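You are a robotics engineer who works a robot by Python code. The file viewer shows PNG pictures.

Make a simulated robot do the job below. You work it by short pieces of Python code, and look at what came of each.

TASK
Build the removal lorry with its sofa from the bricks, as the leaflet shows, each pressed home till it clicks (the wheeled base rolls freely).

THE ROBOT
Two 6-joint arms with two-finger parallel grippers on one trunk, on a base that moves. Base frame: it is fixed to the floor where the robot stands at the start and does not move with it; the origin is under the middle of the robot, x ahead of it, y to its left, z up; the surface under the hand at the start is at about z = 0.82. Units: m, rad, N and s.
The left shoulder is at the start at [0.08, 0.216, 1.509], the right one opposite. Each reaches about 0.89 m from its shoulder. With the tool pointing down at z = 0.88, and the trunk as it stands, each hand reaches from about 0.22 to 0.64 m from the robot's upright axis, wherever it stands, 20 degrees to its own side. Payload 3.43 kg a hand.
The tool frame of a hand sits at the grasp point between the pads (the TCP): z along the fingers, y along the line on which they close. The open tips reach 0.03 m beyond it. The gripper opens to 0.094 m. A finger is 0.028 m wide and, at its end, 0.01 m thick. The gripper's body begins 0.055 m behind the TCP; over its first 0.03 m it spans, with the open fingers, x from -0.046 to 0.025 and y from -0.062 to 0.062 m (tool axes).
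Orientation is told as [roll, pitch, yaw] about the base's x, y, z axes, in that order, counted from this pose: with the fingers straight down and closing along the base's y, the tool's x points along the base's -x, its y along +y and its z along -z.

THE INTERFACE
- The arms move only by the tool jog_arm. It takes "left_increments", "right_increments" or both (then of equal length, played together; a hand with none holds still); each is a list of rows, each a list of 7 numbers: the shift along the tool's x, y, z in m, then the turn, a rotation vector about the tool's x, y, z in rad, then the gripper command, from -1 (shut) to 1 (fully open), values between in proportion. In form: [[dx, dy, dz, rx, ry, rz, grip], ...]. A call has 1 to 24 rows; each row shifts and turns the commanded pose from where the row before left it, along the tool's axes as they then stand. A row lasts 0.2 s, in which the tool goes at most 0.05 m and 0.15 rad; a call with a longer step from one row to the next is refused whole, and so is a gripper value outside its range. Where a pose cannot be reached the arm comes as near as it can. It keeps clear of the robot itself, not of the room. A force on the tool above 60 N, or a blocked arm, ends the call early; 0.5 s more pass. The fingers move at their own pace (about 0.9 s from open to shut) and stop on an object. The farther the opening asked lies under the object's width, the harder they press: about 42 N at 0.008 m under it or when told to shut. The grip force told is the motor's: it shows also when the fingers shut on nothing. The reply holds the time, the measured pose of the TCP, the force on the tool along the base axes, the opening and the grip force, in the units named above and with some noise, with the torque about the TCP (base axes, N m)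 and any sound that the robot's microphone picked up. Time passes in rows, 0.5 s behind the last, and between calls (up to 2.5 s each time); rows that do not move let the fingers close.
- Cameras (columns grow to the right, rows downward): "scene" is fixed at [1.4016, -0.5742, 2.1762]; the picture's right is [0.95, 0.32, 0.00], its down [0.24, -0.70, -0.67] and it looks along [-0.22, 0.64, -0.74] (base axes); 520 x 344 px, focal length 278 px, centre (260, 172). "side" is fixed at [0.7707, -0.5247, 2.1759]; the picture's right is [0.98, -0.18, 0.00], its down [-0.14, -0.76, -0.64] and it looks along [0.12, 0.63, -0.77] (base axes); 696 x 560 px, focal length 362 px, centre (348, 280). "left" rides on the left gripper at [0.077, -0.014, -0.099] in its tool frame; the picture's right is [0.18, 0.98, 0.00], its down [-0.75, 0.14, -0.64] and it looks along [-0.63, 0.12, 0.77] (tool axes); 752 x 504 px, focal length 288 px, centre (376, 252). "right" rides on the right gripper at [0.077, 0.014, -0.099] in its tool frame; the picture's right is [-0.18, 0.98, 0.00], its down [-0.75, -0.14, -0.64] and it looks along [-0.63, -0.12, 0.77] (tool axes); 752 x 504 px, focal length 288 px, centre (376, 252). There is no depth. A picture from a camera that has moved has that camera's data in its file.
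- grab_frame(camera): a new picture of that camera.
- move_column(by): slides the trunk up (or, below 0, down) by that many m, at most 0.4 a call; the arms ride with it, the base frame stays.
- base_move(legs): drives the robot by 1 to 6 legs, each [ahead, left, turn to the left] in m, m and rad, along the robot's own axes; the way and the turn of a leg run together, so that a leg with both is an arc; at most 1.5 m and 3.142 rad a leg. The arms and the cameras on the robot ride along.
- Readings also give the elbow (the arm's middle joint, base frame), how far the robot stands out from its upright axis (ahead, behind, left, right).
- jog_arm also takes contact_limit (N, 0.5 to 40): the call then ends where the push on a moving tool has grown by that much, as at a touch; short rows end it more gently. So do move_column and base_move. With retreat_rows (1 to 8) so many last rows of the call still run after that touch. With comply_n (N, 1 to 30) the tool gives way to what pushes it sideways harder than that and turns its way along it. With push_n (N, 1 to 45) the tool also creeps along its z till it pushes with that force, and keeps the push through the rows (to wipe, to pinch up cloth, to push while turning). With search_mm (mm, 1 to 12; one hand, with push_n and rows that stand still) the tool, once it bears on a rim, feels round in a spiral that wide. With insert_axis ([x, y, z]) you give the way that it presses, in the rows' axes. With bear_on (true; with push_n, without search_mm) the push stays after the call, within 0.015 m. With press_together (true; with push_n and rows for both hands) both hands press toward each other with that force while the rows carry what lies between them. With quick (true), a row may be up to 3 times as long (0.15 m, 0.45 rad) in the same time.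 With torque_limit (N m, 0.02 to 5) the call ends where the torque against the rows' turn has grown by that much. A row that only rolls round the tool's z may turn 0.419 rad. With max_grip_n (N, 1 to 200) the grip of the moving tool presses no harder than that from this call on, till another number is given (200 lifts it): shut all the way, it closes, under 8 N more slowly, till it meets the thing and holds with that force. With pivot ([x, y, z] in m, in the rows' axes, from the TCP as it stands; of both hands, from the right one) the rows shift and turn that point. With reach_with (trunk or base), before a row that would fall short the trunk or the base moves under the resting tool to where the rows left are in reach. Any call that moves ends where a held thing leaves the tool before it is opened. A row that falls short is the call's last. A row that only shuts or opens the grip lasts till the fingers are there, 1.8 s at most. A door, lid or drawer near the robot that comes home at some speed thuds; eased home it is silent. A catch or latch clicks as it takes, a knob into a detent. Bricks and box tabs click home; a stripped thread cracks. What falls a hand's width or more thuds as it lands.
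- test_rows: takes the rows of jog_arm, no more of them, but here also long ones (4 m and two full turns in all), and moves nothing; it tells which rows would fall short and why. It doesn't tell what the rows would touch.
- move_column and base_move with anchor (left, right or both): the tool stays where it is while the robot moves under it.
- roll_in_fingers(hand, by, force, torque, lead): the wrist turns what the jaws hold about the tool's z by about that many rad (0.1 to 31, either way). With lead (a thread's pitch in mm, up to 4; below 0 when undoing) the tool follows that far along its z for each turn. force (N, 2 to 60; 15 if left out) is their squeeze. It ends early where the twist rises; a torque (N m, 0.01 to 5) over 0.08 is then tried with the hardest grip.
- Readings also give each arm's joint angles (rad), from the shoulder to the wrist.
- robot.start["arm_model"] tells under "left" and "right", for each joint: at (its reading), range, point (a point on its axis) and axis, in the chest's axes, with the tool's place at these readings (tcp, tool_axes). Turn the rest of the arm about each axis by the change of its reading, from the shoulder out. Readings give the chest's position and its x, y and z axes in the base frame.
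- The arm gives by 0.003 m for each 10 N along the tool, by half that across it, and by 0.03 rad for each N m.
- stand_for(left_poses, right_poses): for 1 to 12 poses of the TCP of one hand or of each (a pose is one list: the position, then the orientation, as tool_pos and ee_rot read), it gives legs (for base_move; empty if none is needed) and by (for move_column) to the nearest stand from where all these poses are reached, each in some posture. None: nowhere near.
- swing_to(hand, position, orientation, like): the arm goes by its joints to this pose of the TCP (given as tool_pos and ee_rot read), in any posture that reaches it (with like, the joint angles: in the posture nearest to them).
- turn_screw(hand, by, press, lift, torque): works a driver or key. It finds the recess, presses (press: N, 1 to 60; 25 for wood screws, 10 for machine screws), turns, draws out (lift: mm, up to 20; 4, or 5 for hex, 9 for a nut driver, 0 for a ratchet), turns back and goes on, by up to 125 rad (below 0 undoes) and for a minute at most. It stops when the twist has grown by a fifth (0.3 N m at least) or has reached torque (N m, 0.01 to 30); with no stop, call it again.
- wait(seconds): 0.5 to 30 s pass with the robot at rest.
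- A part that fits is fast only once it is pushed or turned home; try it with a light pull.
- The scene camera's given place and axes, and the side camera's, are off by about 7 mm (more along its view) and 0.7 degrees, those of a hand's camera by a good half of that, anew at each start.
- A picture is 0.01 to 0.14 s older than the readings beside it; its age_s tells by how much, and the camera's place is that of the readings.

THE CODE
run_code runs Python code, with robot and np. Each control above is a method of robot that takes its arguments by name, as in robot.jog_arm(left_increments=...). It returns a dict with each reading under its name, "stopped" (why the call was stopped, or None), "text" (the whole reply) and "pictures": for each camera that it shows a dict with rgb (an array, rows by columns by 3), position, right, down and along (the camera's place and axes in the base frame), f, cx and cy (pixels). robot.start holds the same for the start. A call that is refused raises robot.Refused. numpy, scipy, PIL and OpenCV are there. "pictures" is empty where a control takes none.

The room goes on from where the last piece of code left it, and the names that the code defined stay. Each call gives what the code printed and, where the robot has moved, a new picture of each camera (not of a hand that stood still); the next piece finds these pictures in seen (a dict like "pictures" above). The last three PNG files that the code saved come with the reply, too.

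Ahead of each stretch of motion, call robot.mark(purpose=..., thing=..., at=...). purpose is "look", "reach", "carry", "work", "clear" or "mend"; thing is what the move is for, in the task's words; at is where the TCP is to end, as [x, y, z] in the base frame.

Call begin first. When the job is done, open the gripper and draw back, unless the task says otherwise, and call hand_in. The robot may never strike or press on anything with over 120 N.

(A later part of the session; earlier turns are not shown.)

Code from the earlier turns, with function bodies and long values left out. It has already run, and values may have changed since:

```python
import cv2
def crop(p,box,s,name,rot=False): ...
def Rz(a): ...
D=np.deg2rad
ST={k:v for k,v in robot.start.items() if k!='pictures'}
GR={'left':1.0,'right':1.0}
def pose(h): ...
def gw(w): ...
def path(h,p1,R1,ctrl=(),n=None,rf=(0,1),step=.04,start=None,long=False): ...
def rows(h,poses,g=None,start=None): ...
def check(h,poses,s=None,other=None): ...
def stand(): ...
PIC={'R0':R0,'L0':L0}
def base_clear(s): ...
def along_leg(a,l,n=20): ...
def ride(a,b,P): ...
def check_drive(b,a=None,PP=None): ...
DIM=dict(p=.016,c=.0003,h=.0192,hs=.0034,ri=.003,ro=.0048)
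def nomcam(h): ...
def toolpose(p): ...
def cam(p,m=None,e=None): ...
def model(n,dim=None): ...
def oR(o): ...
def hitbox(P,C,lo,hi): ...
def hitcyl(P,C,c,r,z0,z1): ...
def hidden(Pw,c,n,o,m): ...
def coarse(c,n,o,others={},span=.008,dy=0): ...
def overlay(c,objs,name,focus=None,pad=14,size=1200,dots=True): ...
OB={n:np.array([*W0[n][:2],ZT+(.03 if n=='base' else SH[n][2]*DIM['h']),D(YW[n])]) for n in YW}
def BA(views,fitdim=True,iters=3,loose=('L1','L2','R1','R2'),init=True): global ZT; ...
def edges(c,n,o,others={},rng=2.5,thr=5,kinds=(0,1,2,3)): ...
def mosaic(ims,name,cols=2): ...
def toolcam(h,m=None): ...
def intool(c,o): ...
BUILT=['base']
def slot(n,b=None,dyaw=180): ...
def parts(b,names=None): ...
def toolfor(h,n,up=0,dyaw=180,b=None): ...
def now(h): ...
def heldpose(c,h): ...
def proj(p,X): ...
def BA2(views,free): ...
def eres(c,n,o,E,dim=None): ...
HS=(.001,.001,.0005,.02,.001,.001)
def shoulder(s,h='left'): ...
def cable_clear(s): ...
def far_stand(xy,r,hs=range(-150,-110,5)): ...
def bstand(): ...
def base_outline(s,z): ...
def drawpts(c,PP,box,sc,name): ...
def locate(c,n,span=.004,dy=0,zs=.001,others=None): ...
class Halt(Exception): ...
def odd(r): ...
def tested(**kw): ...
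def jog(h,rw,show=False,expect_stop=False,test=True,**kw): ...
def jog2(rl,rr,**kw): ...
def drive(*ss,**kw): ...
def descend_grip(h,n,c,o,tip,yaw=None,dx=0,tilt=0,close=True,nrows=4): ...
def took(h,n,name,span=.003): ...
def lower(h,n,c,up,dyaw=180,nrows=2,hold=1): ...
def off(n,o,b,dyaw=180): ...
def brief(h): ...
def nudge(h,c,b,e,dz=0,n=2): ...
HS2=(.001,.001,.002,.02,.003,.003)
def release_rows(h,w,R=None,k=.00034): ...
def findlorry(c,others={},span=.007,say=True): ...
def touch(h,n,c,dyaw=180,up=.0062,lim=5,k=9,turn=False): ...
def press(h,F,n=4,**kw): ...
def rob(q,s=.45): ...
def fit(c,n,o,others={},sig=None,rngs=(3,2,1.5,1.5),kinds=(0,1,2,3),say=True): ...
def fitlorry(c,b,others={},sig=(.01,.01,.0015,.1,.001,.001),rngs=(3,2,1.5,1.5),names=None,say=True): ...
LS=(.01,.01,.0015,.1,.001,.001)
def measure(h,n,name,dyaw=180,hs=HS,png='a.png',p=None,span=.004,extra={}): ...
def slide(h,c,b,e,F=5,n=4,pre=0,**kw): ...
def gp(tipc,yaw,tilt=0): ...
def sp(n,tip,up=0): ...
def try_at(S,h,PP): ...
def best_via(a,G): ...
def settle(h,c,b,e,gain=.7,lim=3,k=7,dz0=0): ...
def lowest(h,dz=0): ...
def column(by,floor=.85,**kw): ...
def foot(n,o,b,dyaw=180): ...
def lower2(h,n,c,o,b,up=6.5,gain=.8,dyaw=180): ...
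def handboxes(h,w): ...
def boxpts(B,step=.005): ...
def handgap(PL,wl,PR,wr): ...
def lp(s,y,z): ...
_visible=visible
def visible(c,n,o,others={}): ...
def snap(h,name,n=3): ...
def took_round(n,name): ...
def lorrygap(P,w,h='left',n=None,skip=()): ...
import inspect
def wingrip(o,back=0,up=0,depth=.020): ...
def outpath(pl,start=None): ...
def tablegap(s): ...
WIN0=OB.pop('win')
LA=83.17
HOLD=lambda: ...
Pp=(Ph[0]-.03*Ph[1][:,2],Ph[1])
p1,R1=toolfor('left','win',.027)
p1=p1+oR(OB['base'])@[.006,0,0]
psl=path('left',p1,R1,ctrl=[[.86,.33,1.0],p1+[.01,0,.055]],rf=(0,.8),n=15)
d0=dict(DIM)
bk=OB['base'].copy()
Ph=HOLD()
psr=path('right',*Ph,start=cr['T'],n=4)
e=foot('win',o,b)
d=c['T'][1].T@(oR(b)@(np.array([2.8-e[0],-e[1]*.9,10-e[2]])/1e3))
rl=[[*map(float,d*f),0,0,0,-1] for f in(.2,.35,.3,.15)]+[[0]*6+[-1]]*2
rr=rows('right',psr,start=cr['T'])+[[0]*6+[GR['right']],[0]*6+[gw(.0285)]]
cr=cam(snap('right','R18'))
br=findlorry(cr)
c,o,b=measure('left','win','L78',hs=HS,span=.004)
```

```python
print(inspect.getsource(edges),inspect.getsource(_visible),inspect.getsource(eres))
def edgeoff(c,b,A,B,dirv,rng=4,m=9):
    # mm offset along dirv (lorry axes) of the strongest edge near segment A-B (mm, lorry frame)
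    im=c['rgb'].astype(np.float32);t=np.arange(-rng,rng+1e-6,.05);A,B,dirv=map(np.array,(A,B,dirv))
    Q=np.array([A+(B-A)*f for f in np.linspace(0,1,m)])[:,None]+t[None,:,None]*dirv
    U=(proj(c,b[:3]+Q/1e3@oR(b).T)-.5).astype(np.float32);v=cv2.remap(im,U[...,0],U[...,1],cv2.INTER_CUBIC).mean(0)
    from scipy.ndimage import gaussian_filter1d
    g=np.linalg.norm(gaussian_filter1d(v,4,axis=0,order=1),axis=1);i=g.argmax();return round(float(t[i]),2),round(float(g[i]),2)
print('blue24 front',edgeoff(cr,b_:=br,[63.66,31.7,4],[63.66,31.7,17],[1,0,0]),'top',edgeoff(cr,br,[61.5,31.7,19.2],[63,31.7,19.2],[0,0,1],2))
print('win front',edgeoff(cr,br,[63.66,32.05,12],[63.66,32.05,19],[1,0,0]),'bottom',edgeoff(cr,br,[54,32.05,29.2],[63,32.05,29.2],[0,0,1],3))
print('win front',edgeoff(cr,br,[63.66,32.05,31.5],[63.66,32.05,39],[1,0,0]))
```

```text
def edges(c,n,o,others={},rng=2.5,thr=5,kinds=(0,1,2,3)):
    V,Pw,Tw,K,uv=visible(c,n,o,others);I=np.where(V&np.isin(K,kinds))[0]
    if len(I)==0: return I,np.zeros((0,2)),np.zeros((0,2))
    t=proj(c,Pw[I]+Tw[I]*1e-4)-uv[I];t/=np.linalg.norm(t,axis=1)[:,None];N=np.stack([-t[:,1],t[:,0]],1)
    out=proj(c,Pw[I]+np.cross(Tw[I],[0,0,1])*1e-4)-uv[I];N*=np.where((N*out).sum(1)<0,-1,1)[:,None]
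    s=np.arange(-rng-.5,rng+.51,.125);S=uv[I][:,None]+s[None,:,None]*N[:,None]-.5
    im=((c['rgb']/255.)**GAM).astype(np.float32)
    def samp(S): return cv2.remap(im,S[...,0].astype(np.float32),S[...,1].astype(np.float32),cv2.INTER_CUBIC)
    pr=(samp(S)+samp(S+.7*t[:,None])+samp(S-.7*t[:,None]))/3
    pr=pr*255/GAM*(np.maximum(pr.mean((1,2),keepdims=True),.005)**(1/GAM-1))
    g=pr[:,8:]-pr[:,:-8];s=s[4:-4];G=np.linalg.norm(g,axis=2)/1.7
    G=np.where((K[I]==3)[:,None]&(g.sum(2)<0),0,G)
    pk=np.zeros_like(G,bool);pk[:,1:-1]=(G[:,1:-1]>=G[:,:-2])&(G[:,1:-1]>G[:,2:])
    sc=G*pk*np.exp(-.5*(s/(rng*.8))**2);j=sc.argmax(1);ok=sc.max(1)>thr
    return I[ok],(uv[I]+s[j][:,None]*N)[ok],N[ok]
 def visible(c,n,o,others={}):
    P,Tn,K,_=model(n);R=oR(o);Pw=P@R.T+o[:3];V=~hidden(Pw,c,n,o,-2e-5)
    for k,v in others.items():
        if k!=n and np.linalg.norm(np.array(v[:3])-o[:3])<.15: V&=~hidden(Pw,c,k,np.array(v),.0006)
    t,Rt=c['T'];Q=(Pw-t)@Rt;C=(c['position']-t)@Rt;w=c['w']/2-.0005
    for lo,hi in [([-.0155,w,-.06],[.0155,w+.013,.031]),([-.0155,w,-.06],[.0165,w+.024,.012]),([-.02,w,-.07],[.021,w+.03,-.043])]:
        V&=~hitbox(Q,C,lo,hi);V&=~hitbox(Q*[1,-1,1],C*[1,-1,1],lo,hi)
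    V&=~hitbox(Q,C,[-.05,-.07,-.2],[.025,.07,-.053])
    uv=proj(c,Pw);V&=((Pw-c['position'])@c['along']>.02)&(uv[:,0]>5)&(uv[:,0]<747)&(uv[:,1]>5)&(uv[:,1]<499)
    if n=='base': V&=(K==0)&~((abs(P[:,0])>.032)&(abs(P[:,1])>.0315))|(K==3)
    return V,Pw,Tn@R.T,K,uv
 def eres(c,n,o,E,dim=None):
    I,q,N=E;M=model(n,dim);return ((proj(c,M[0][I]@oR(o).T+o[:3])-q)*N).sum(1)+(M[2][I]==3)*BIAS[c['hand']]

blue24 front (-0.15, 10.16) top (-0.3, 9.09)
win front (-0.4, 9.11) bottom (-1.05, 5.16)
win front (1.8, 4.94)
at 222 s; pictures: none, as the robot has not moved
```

```python
robot.mark(purpose='carry',thing='window brick',at=[float(v) for v in toolfor('left','win')[0]])
d=c['T'][1].T@(oR(b)@(np.array([-1.7,-.3,-3.5])/1e3))
jog('left',[[*map(float,d*.6),0,0,0,-1],[*map(float,d*.4),0,0,0,-1],[0]*6+[-1]])
c,o,b=measure('left','win','L79',hs=HS,span=.003)
def sideview(name,z0):
    global cr,br
    cr=cam(snap('right',name));br=fitlorry(cr,br,sig=LS,say=False)
    print('blue24 front',edgeoff(cr,br,[63.66,31.7,4],[63.66,31.7,17],[1,0,0]),'win front',edgeoff(cr,br,[63.66,31.7,19.2+z0+1.5],[63.66,31.7,19.2+z0+9],[1,0,0]))
    crop(cr,(490,150,650,310),6,'b.png',rot=True)
sideview('R19',6.8)
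```

```text
left t 222.7 pos [0.783, 0.4436, 0.9216] rot [-0.007, -0.524, -1.682] F [0.4, -0.3, -0.6] T [-0.03, 0.02, -0.01] w 0.0627 41.9 chest [0.7283, 0.7959, 1.4782]
win [781.11 434.65 914.26] [-96.69  -0.28  -0.29] n 107 med 0.13
  in tool mm [-6.19 -0.27 11.19] rot deg [-0.03 29.88  0.07]
lorry [774.04 377.48 850.29] [83.22  0.01  0.02] {'blue24': (40, 0.11), 'red14': (80, 0.18), 'rr2': (36, 0.31), 'rr1': (36, 0.13)}
  part minus slot (lorry axes) mm [ 1.68 -0.26  6.38] foot [ 1.5  -0.08  6.38] rot deg [0.27 0.27 0.09]
blue24 front (-0.2, 9.46) win front (0.7, 4.15)
at 223 s; pictures: scene, left, side, a.png, b.png
```

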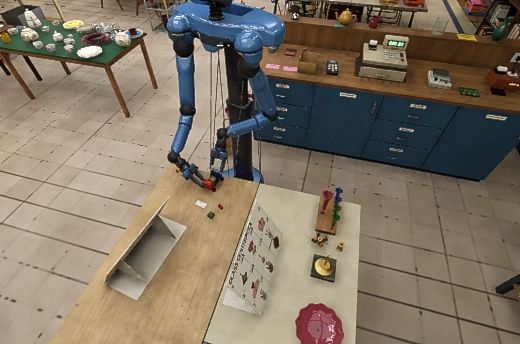

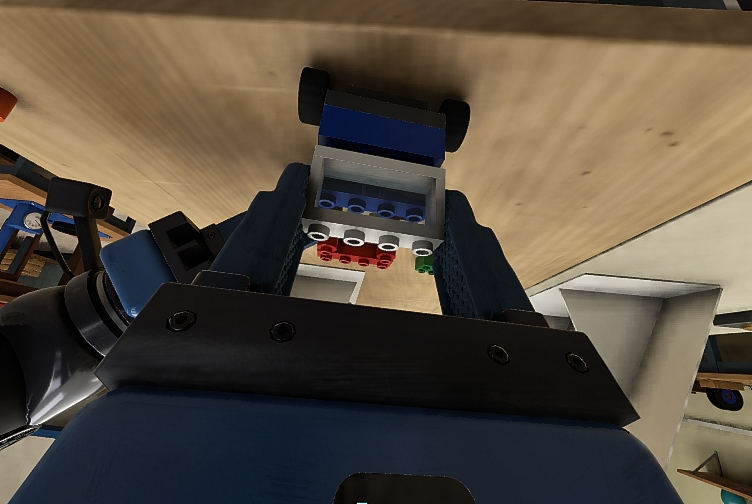

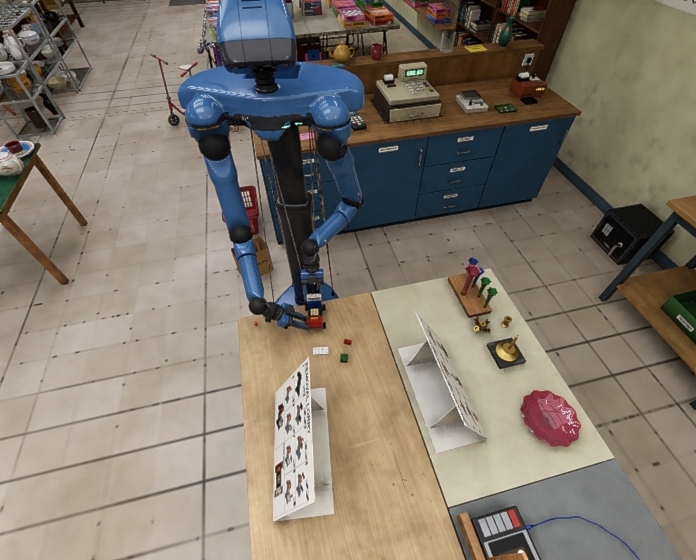

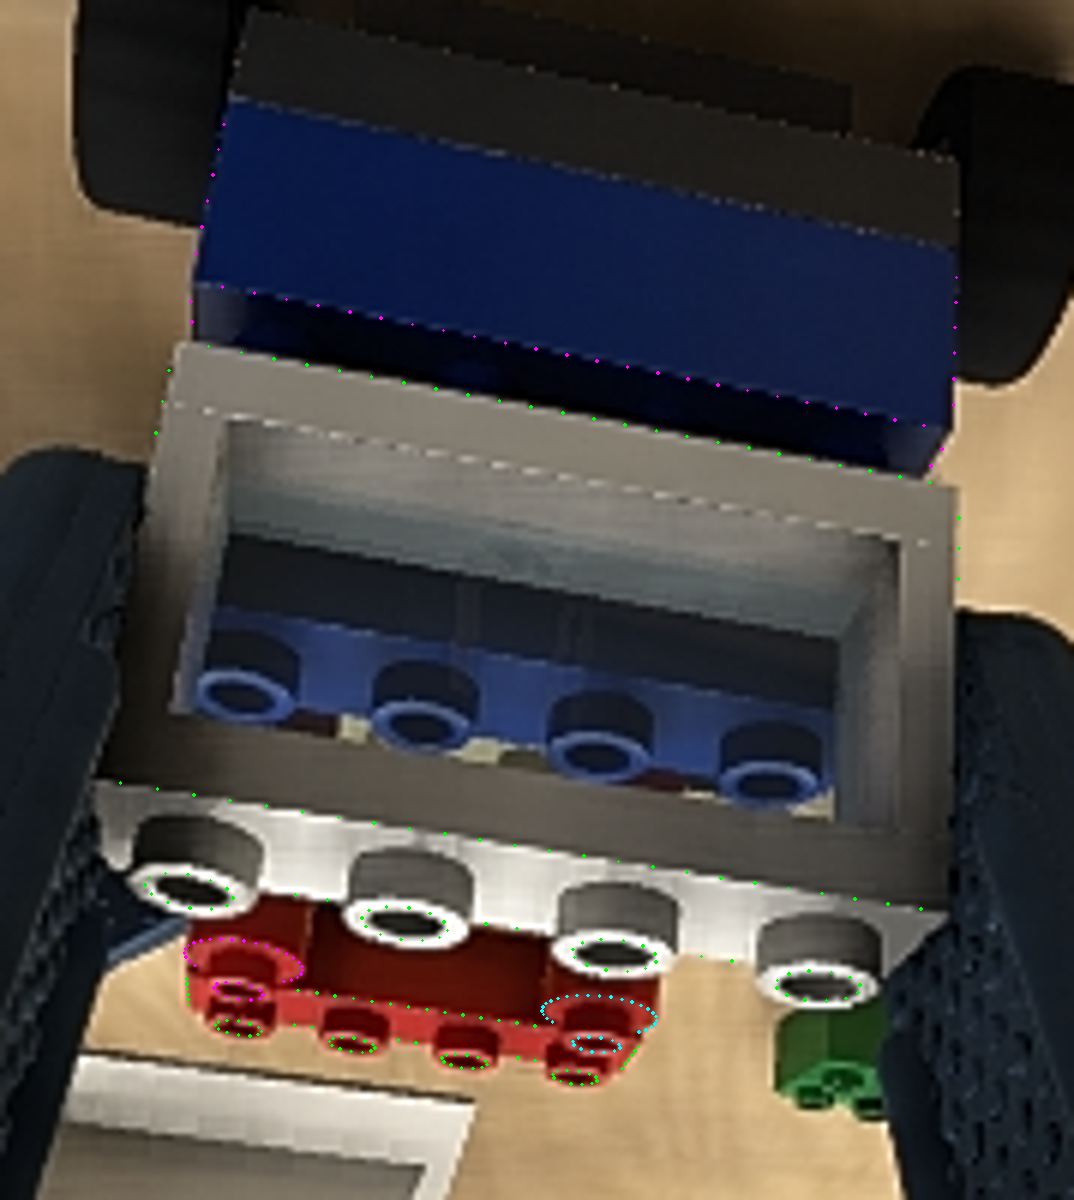

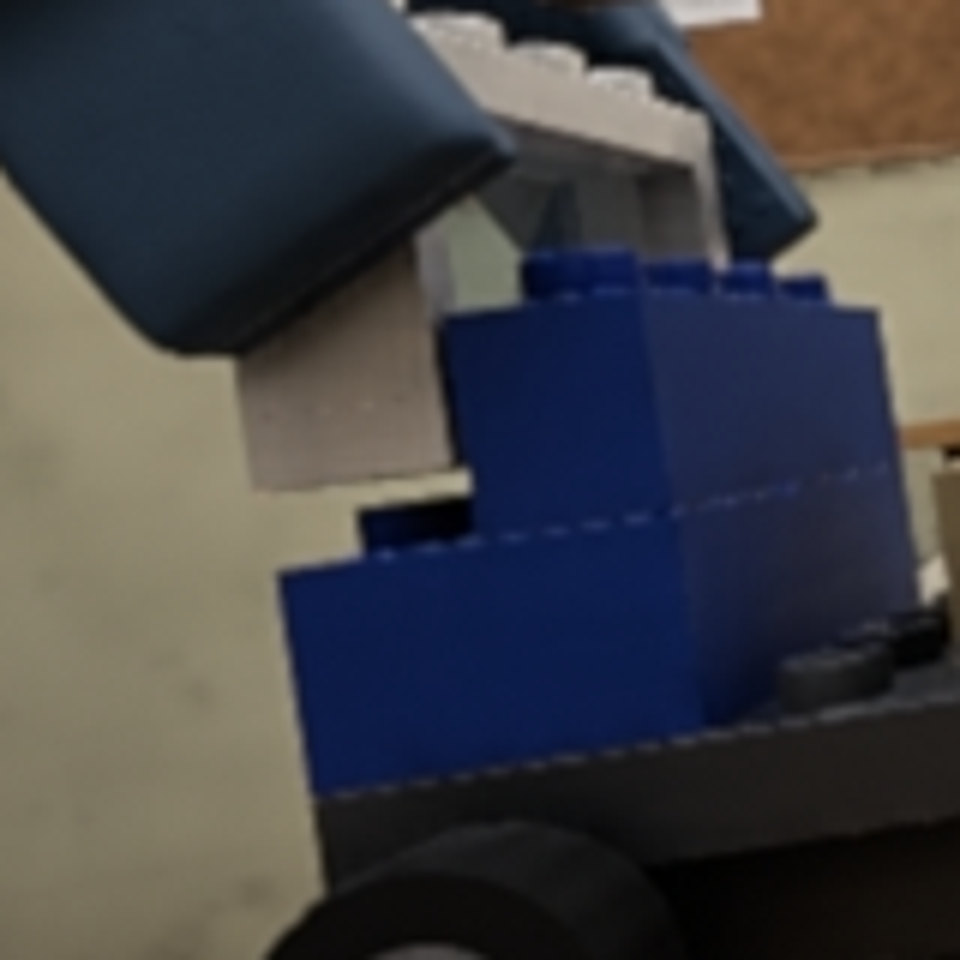

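```python
settle('left',c,b,[1.15,-.1],gain=1,lim=3,k=6,dz0=-.0008)
c,o,b=measure('left','win','L80',hs=HS,span=.003);sideview('R20',4)
```

```text
left t 224.6 pos [0.7838, 0.4427, 0.9176] rot [-0.006, -0.523, -1.685] F [-0.2, 0.8, 0.1] T [0.03, -0.03, -0.03] w 0.0627 42.1 chest [0.7283, 0.7959, 1.4782]
   !! stopped in row 7 (left hand): the force on the tool changed by as much as was asked; the commanded pose now li {}
win [781.86 433.75 912.03] [-96.63  -0.07  -0.14] n 107 med 0.16
  in tool mm [-6.2  -0.26 11.19] rot deg [-0.04 29.89  0.04]
lorry [775.18 377.35 850.87] [83.25  0.01 -0.01] {'blue24': (38, 0.13), 'tile': (1, 0.12), 'red14': (79, 0.21), 'rr2': (36, 0.17), 'rr1': (36, 0.25)}
  part minus slot (lorry axes) mm [0.91 0.01 3.54] foot [0.8  0.04 3.54] rot deg [0.06 0.16 0.12]
blue24 front (-0.2, 10.19) win front (-0.05, 4.45)
at 225 s; pictures: scene, side, a.png, b.png
```

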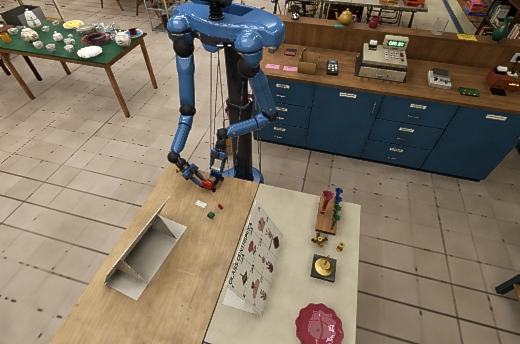

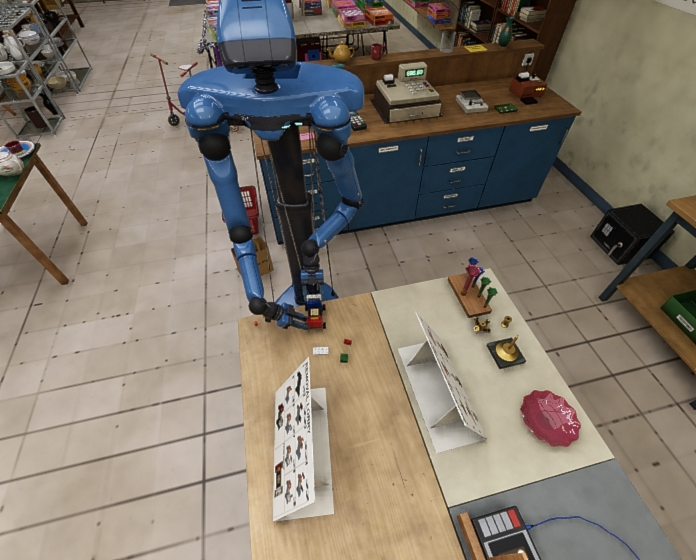

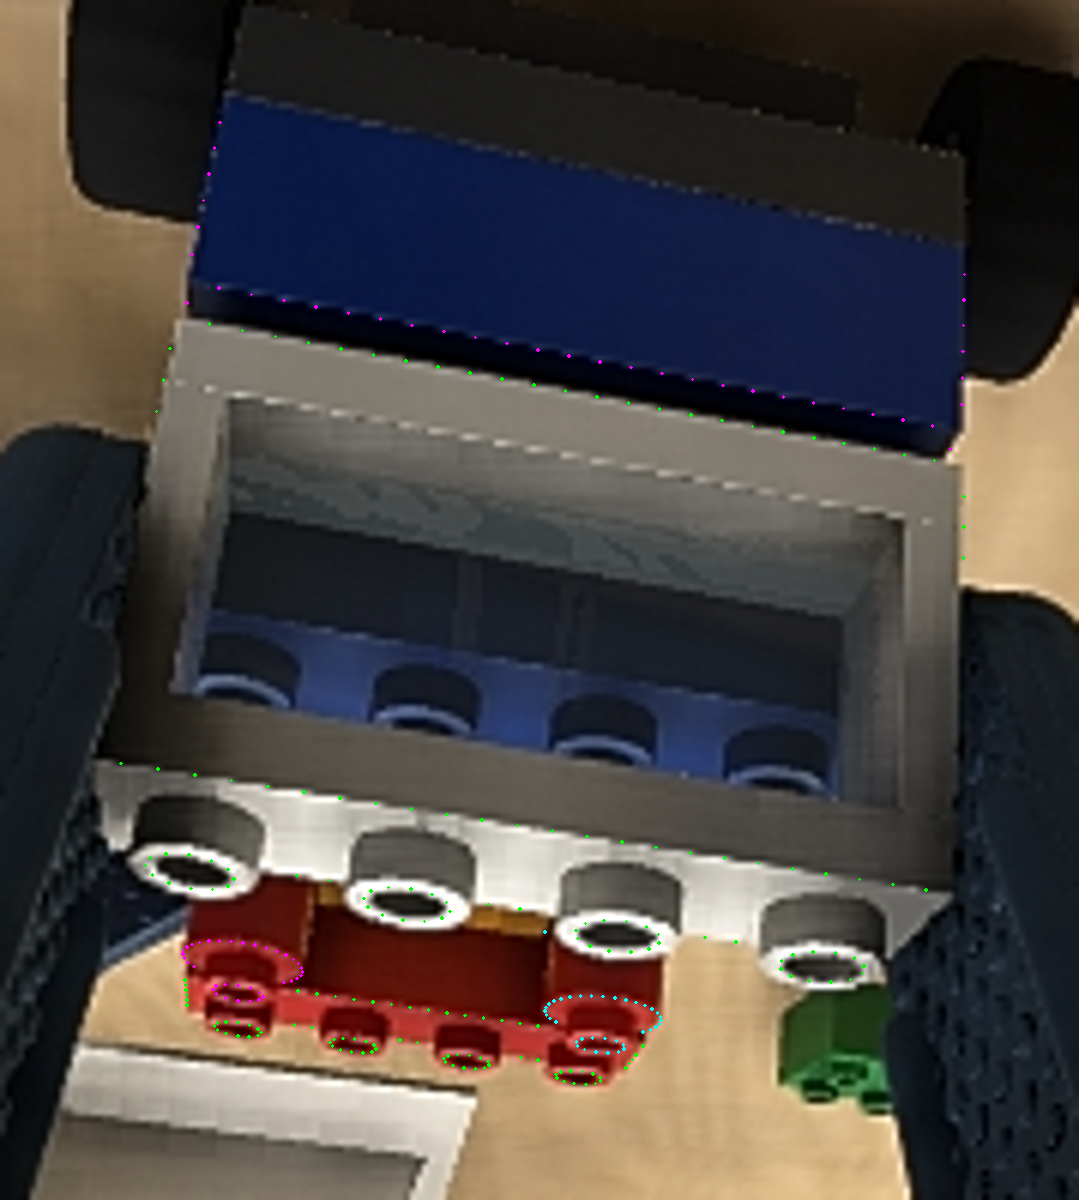

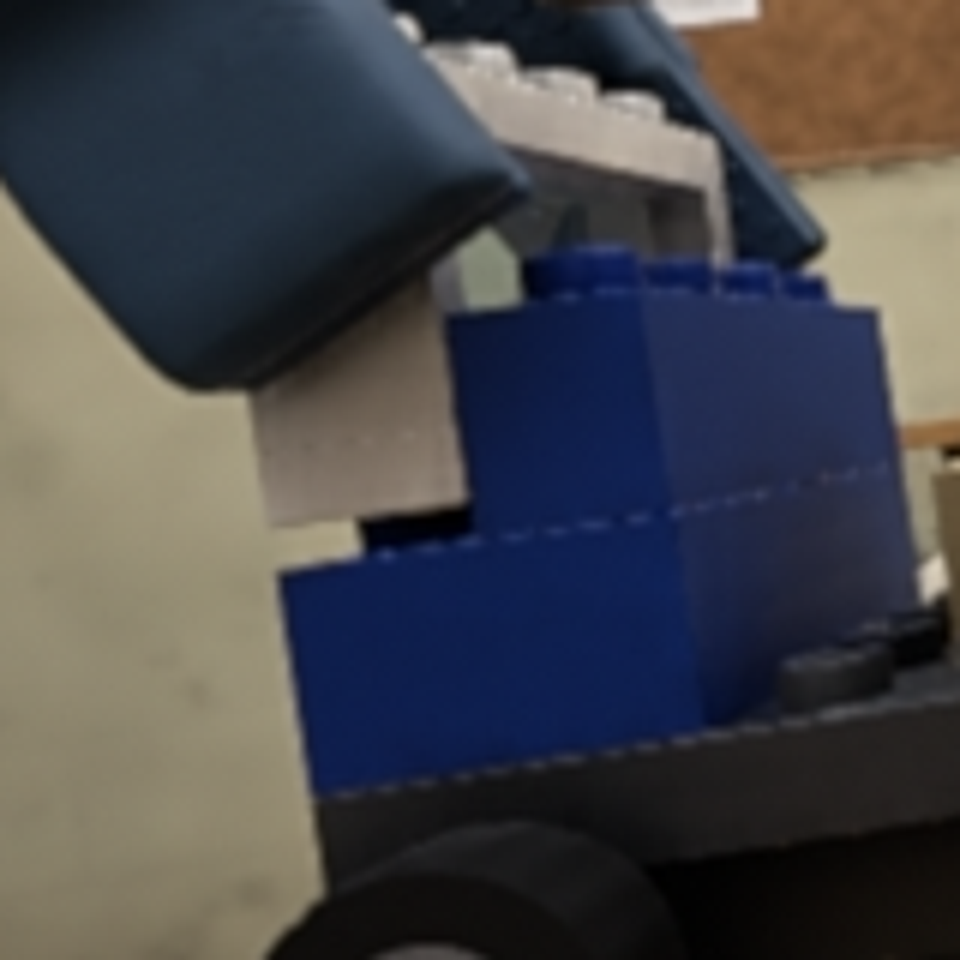

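```python
robot.mark(purpose='work',thing='window brick',at=[float(v) for v in pose('left')[0]-[0,0,.004]])
ax=[float(v) for v in c['T'][1].T@[0,0,-1]]
print(slide('left',c,b,[-.8,0],F=19,n=4,insert_axis=ax));brief('right')
c,o,b=measure('left','win','L81',hs=HS2,span=.003);sideview('R21',0)
```

```text
left t 225.7 pos [0.7827, 0.4419, 0.9147] rot [-0.002, -0.532, -1.685] F [5.0, 2.9, 20.0] T [-0.06, -0.18, -0.03] w 0.0627 42.2 chest [0.7294, 0.7967, 1.4798]
   !!  {'heard': 'click'}
True
right t 225.7 pos [0.7124, 0.3354, 0.8762] rot [-0.006, -0.868, -0.113] F [-1.4, -3.7, 0.1] T [-0.14, 0.0, -0.04] w 0.031 12.1 chest [0.7294, 0.7967, 1.4798]
   !!  {'heard': 'click'}
win [781.99 432.92 908.38] [-96.78  -0.11  -0.51] n 83 med 0.20
  in tool mm [-6.44 -0.22 11.48] rot deg [ 0.01 29.93  0.18]
lorry [775.19 377.05 851.37] [83.16  0.01  0.02] {'blue24': (12, 0.15), 'tile': (4, 0.25), 'red14': (75, 0.21), 'rr2': (36, 0.2), 'rr1': (36, 0.22)}
  part minus slot (lorry axes) mm [ 0.36 -0.08 -0.57] foot [ 0.03 -0.02 -0.57] rot deg [0.1  0.49 0.06]
blue24 front (-0.3, 10.31) win front (-0.05, 4.29)
at 226 s; pictures: scene, left, side, a.png, b.png
```

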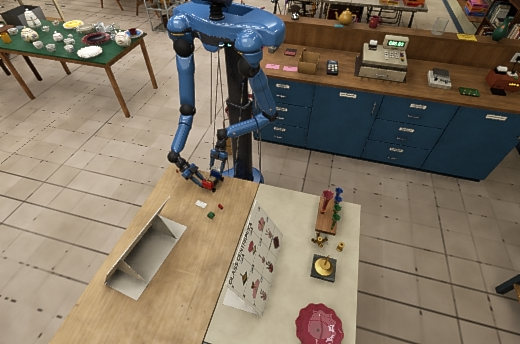

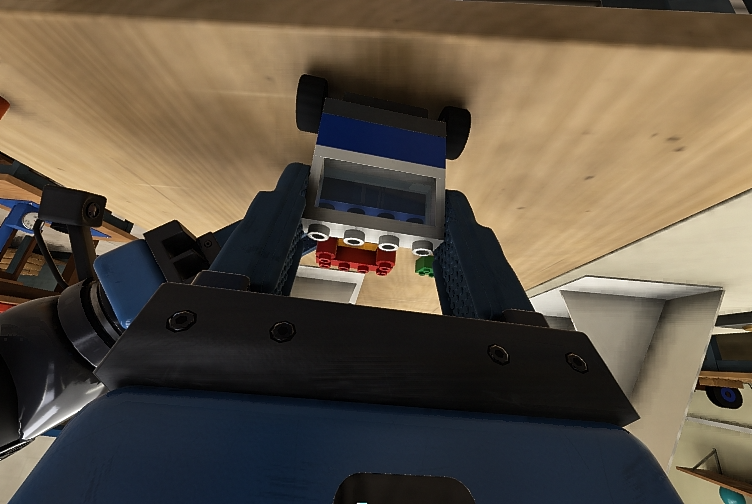

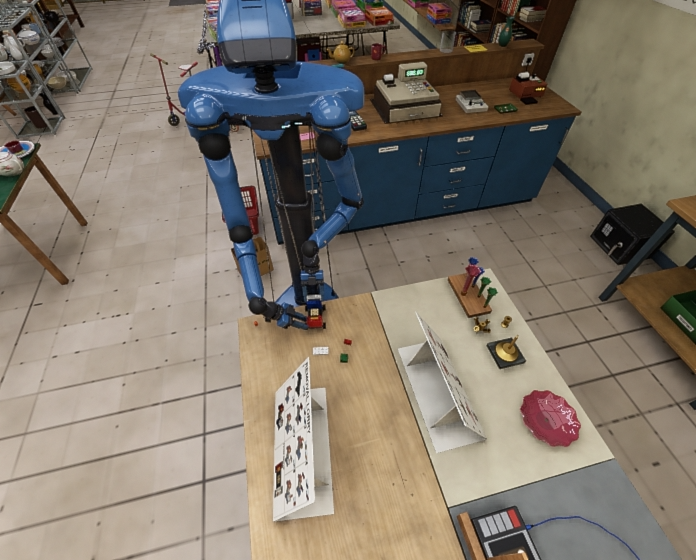

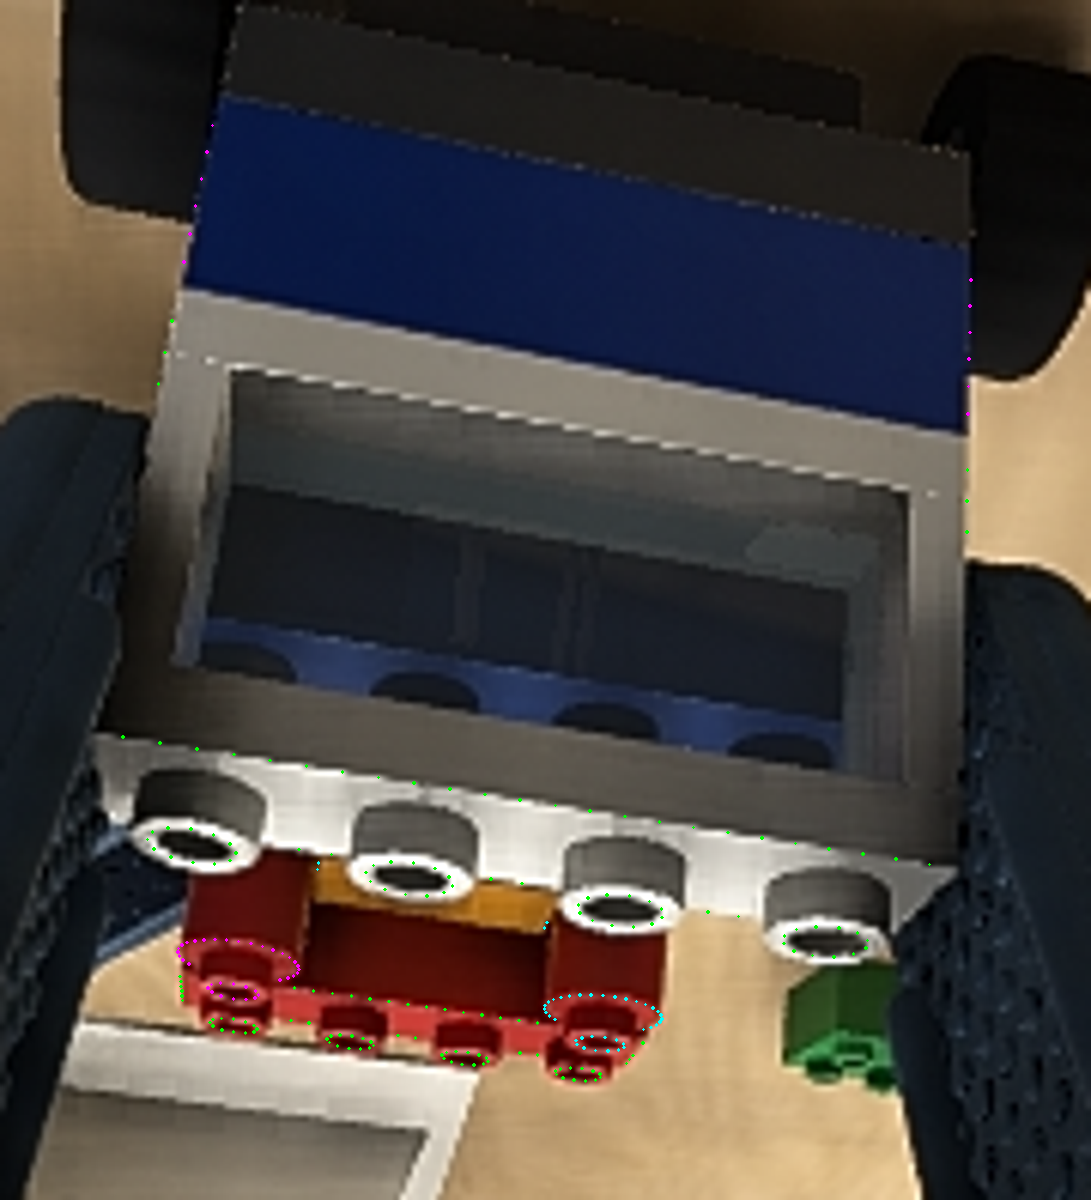

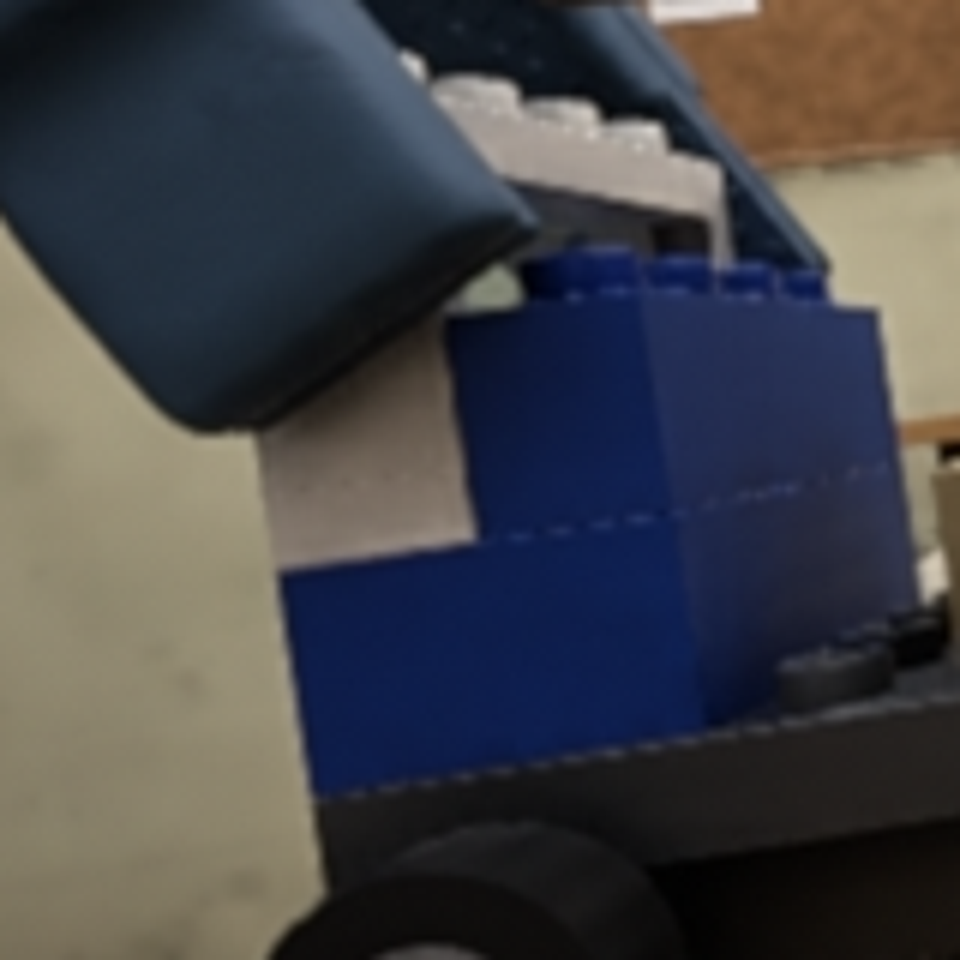

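```python
BUILT.append('win')
def release2(h,w,f=.88):
    R=pose(h)[1];d=(R.T@np.array(ST[h+'_force']))*[.00015,.00015,.00032]*f/2
    return [[*map(float,d),0,0,0,-1]]*2+[[0]*6+[gw(w)]]
pl,Rl=pose('left');YP=float(np.degrees(OB['plate'][3]))
Hv=gp(np.array([*OB['plate'][:2],.842])+Rz(D(YP))@[-.009,0,0],YP)
mk=lambda pl: path('left',*Hv,ctrl=[pl+[.003,.02,.085],pl+[.02,-.1,.07],Hv[0]+[.01,-.01,.09]],rf=(.15,.85),n=12)
psl=mk(pl);check('left',psl);PRn=pose('right')
g1=[lorrygap(P,.08) for P in psl];g2=[round(float(handgap(P,.08,PRn,.031)),3) for P in psl];print(g1,g2,handgap((Hv[0]-[0,0,.021],Hv[1]),.08,PRn,.031))
assert min(g1)>.006 and min(g2)>.025
tested(left_increments=rows('left',psl,gw(.08)))
robot.mark(purpose='clear',thing='window brick',at=[float(v) for v in pl])
jog('left',release2('left',.08));brief('right')
robot.mark(purpose='reach',thing='white roof plate',at=[float(v) for v in Hv[0]-[0,0,.021]])
jog('left',rows('left',mk(pose('left')[0]))+[[0]*6+[GR['left']]]);brief('right')
c=cam(snap('left','L82'));o=locate(c,'plate',zs=.001);overlay(c,{'plate':o},'a.png',pad=25);sideview('R22',0)
```

```text
left 12 rows; dmax 0.623 leaflets 0.136 other arm 0.032 jmin [-0.58 -0.49  1.07 -1.66  0.17] jmax [-0.09  0.37  2.16 -1.16  0.75]
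[0.0082, 0.006, 0.023, 0.0458, 0.0477, 0.0411, 0.0345, 0.0395, 0.0554, 0.0703, 0.076, 0.0753] [0.041, 0.04, 0.043, 0.036, 0.032, 0.033, 0.036, 0.038, 0.042, 0.051, 0.047, 0.045] 0.04657316049515126
Traceback (most recent call last):
  File "code110", line 10, in <module>
    assert min(g1)>.006 and min(g2)>.025
           ^^^^^^^^^^^^^^^^^^^^^^^^^^^^^
AssertionError
at 226 s; pictures: none, as the robot has not moved
```

```python
mk=lambda pl: path('left',*Hv,ctrl=[pl+[.001,.02,.09],pl+[.005,-.1,.07],Hv[0]+[.015,-.01,.09]],rf=(.15,.85),n=12)
psl=mk(pl);g1=[lorrygap(P,.082) for P in psl];g2=[round(float(handgap(P,.082,PRn,.031)),3) for P in psl];print(g1,g2);check('left',psl)
assert min(g1)>.007 and min(g2)>.024
tested(left_increments=rows('left',psl,gw(.082)))
robot.mark(purpose='clear',thing='window brick',at=[float(v) for v in pl])
jog('left',release2('left',.082));brief('right')
robot.mark(purpose='reach',thing='white roof plate',at=[float(v) for v in Hv[0]-[0,0,.021]])
jog('left',rows('left',mk(pose('left')[0]))+[[0]*6+[GR['left']]]);brief('right')
c=cam(snap('left','L82'));o=locate(c,'plate',zs=.001);overlay(c,{'plate':o},'a.png',pad=25);sideview('R22',0)
```

```text
[0.0089, 0.009, 0.0246, 0.0466, 0.0492, 0.0424, 0.0353, 0.0397, 0.0553, 0.0701, 0.0759, 0.0754] [0.041, 0.038, 0.039, 0.03, 0.027, 0.028, 0.031, 0.037, 0.041, 0.051, 0.046, 0.044]
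left 12 rows; dmax 0.623 leaflets 0.136 other arm 0.027 jmin [-0.58 -0.49  1.07 -1.66  0.17] jmax [-0.09  0.37  2.16 -1.16  0.75]
left t 226.8 pos [0.7815, 0.4417, 0.9122] rot [-0.005, -0.518, -1.681] F [0.4, -1.6, -0.9] T [-0.02, -0.02, 0.01] w 0.0816 0.1 chest [0.7282, 0.7956, 1.4777]
right t 226.8 pos [0.7129, 0.3371, 0.8761] rot [0.004, -0.871, -0.121] F [0.5, 1.2, -0.9] T [-0.02, -0.01, -0.06] w 0.031 12.3 chest [0.7282, 0.7956, 1.4777]
left t 229.9 pos [0.7798, 0.2205, 0.8763] rot [0.003, -0.002, -1.703] F [0.4, 0.8, -0.1] T [-0.03, -0.01, 0.0] w 0.0816 0.1 chest [0.7283, 0.7959, 1.4778]
right t 229.9 pos [0.7129, 0.3372, 0.8761] rot [0.004, -0.871, -0.121] F [0.2, 0.1, 0.5] T [0.02, 0.01, -0.02] w 0.031 12.1 chest [0.7283, 0.7959, 1.4778]
plate [776.67 209.93 824.06] [-97.43  -0.     0.  ] n 181 med 0.16
blue24 front (-0.25, 9.7) win front (0.1, 1.6)
at 230 s; pictures: scene, left, side, a.png, b.png
```

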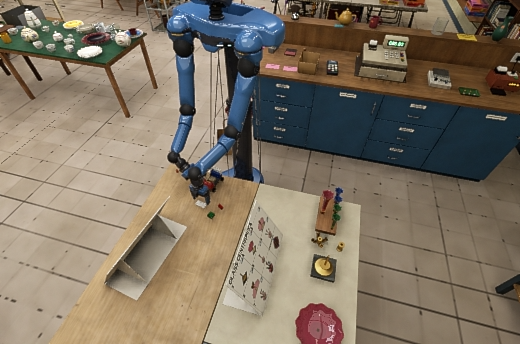

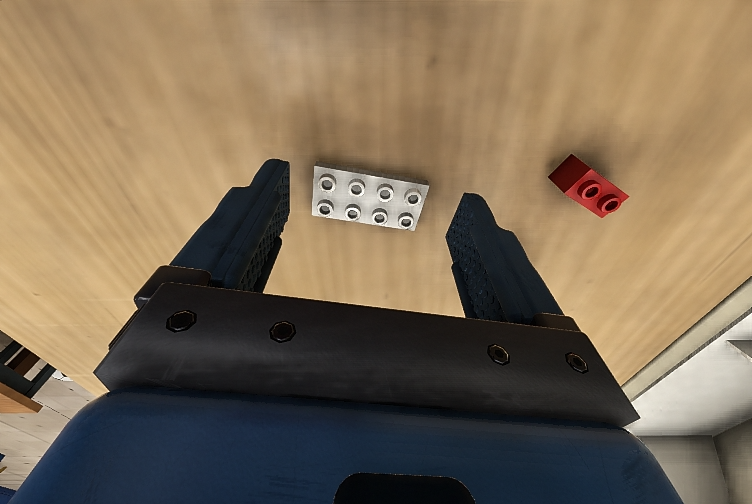

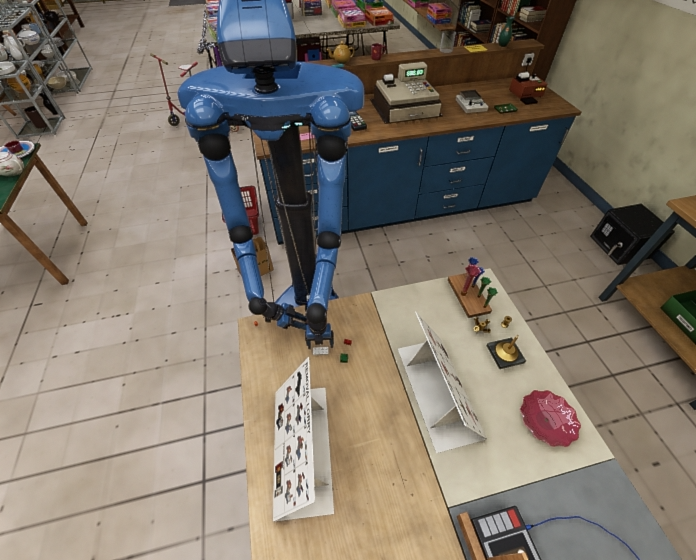

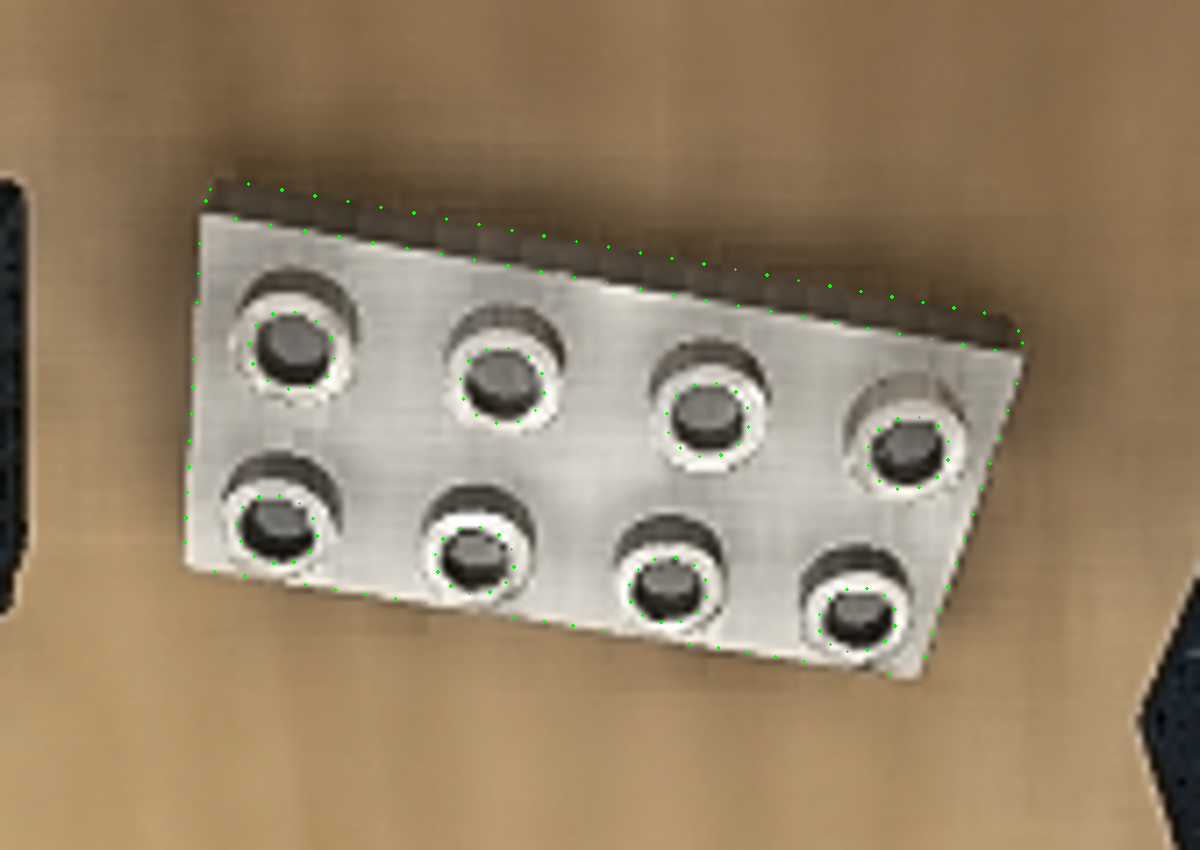

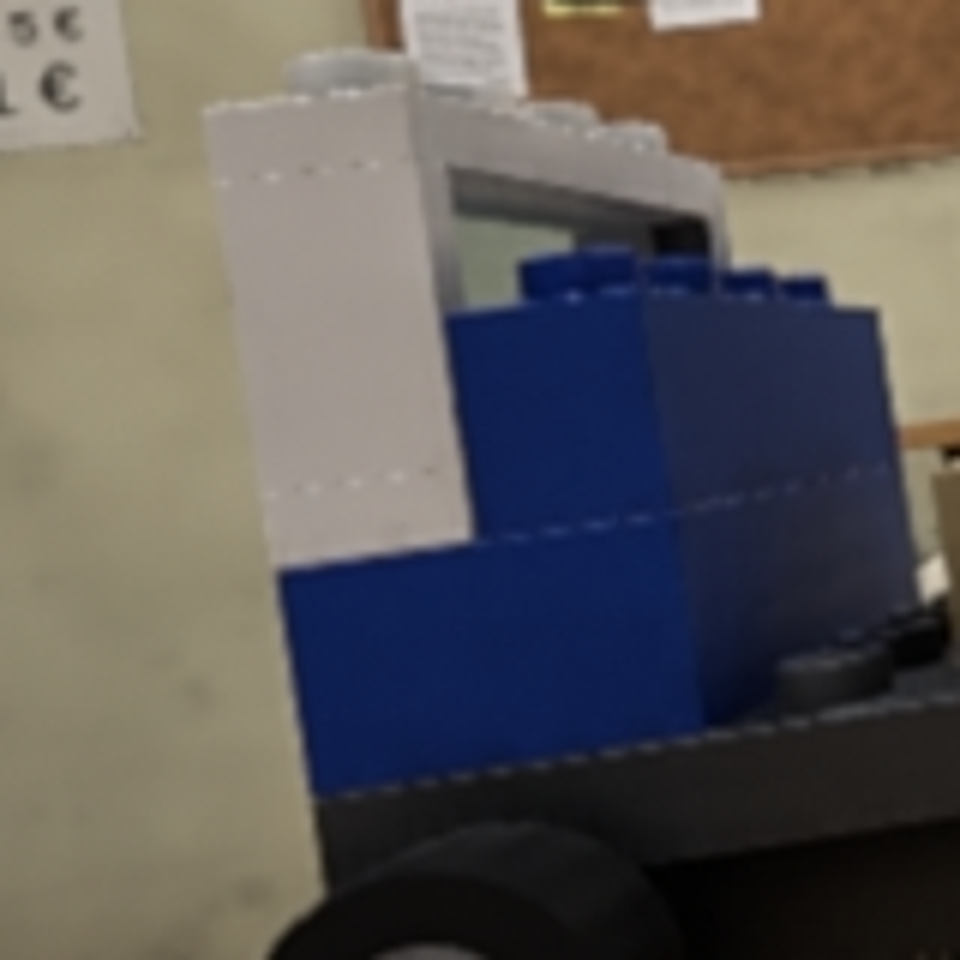

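```python
print(c['T'][0],pose('left')[0])
OB['plate']=o[:4].copy()
descend_grip('left','plate',c,o,.0017,dx=.009)
c,o=took('left','plate','L83')
```

```text
[0.77982607 0.221923   0.87607365] [0.7798 0.2205 0.8763]
left 4 rows; dmax 0.636 leaflets 0.138 other arm 0.037 jmin [-0.1   0.36  0.97 -1.45  0.18] jmax [-0.1   0.39  1.09 -1.37  0.18]
left t 232.5 pos [0.7772, 0.2167, 0.851] rot [0.003, 0.003, -1.703] F [-0.6, 0.8, 0.2] T [-0.02, 0.02, -0.03] w 0.0627 41.8 chest [0.7283, 0.796, 1.4778]
   !!  {'left_mean force': [0.04, 0.0, 0.55], 'right_mean force': [0.2, 0.03, 0.1]}
plate [776.04 209.79 823.94] [-97.44  -0.02  -0.09] n 156 med 0.19
  in tool mm [-8.41 -0.08 27.07] rot deg [ 0.15 -0.31 -0.2 ]
at 233 s; pictures: scene, left, side, a.png
```

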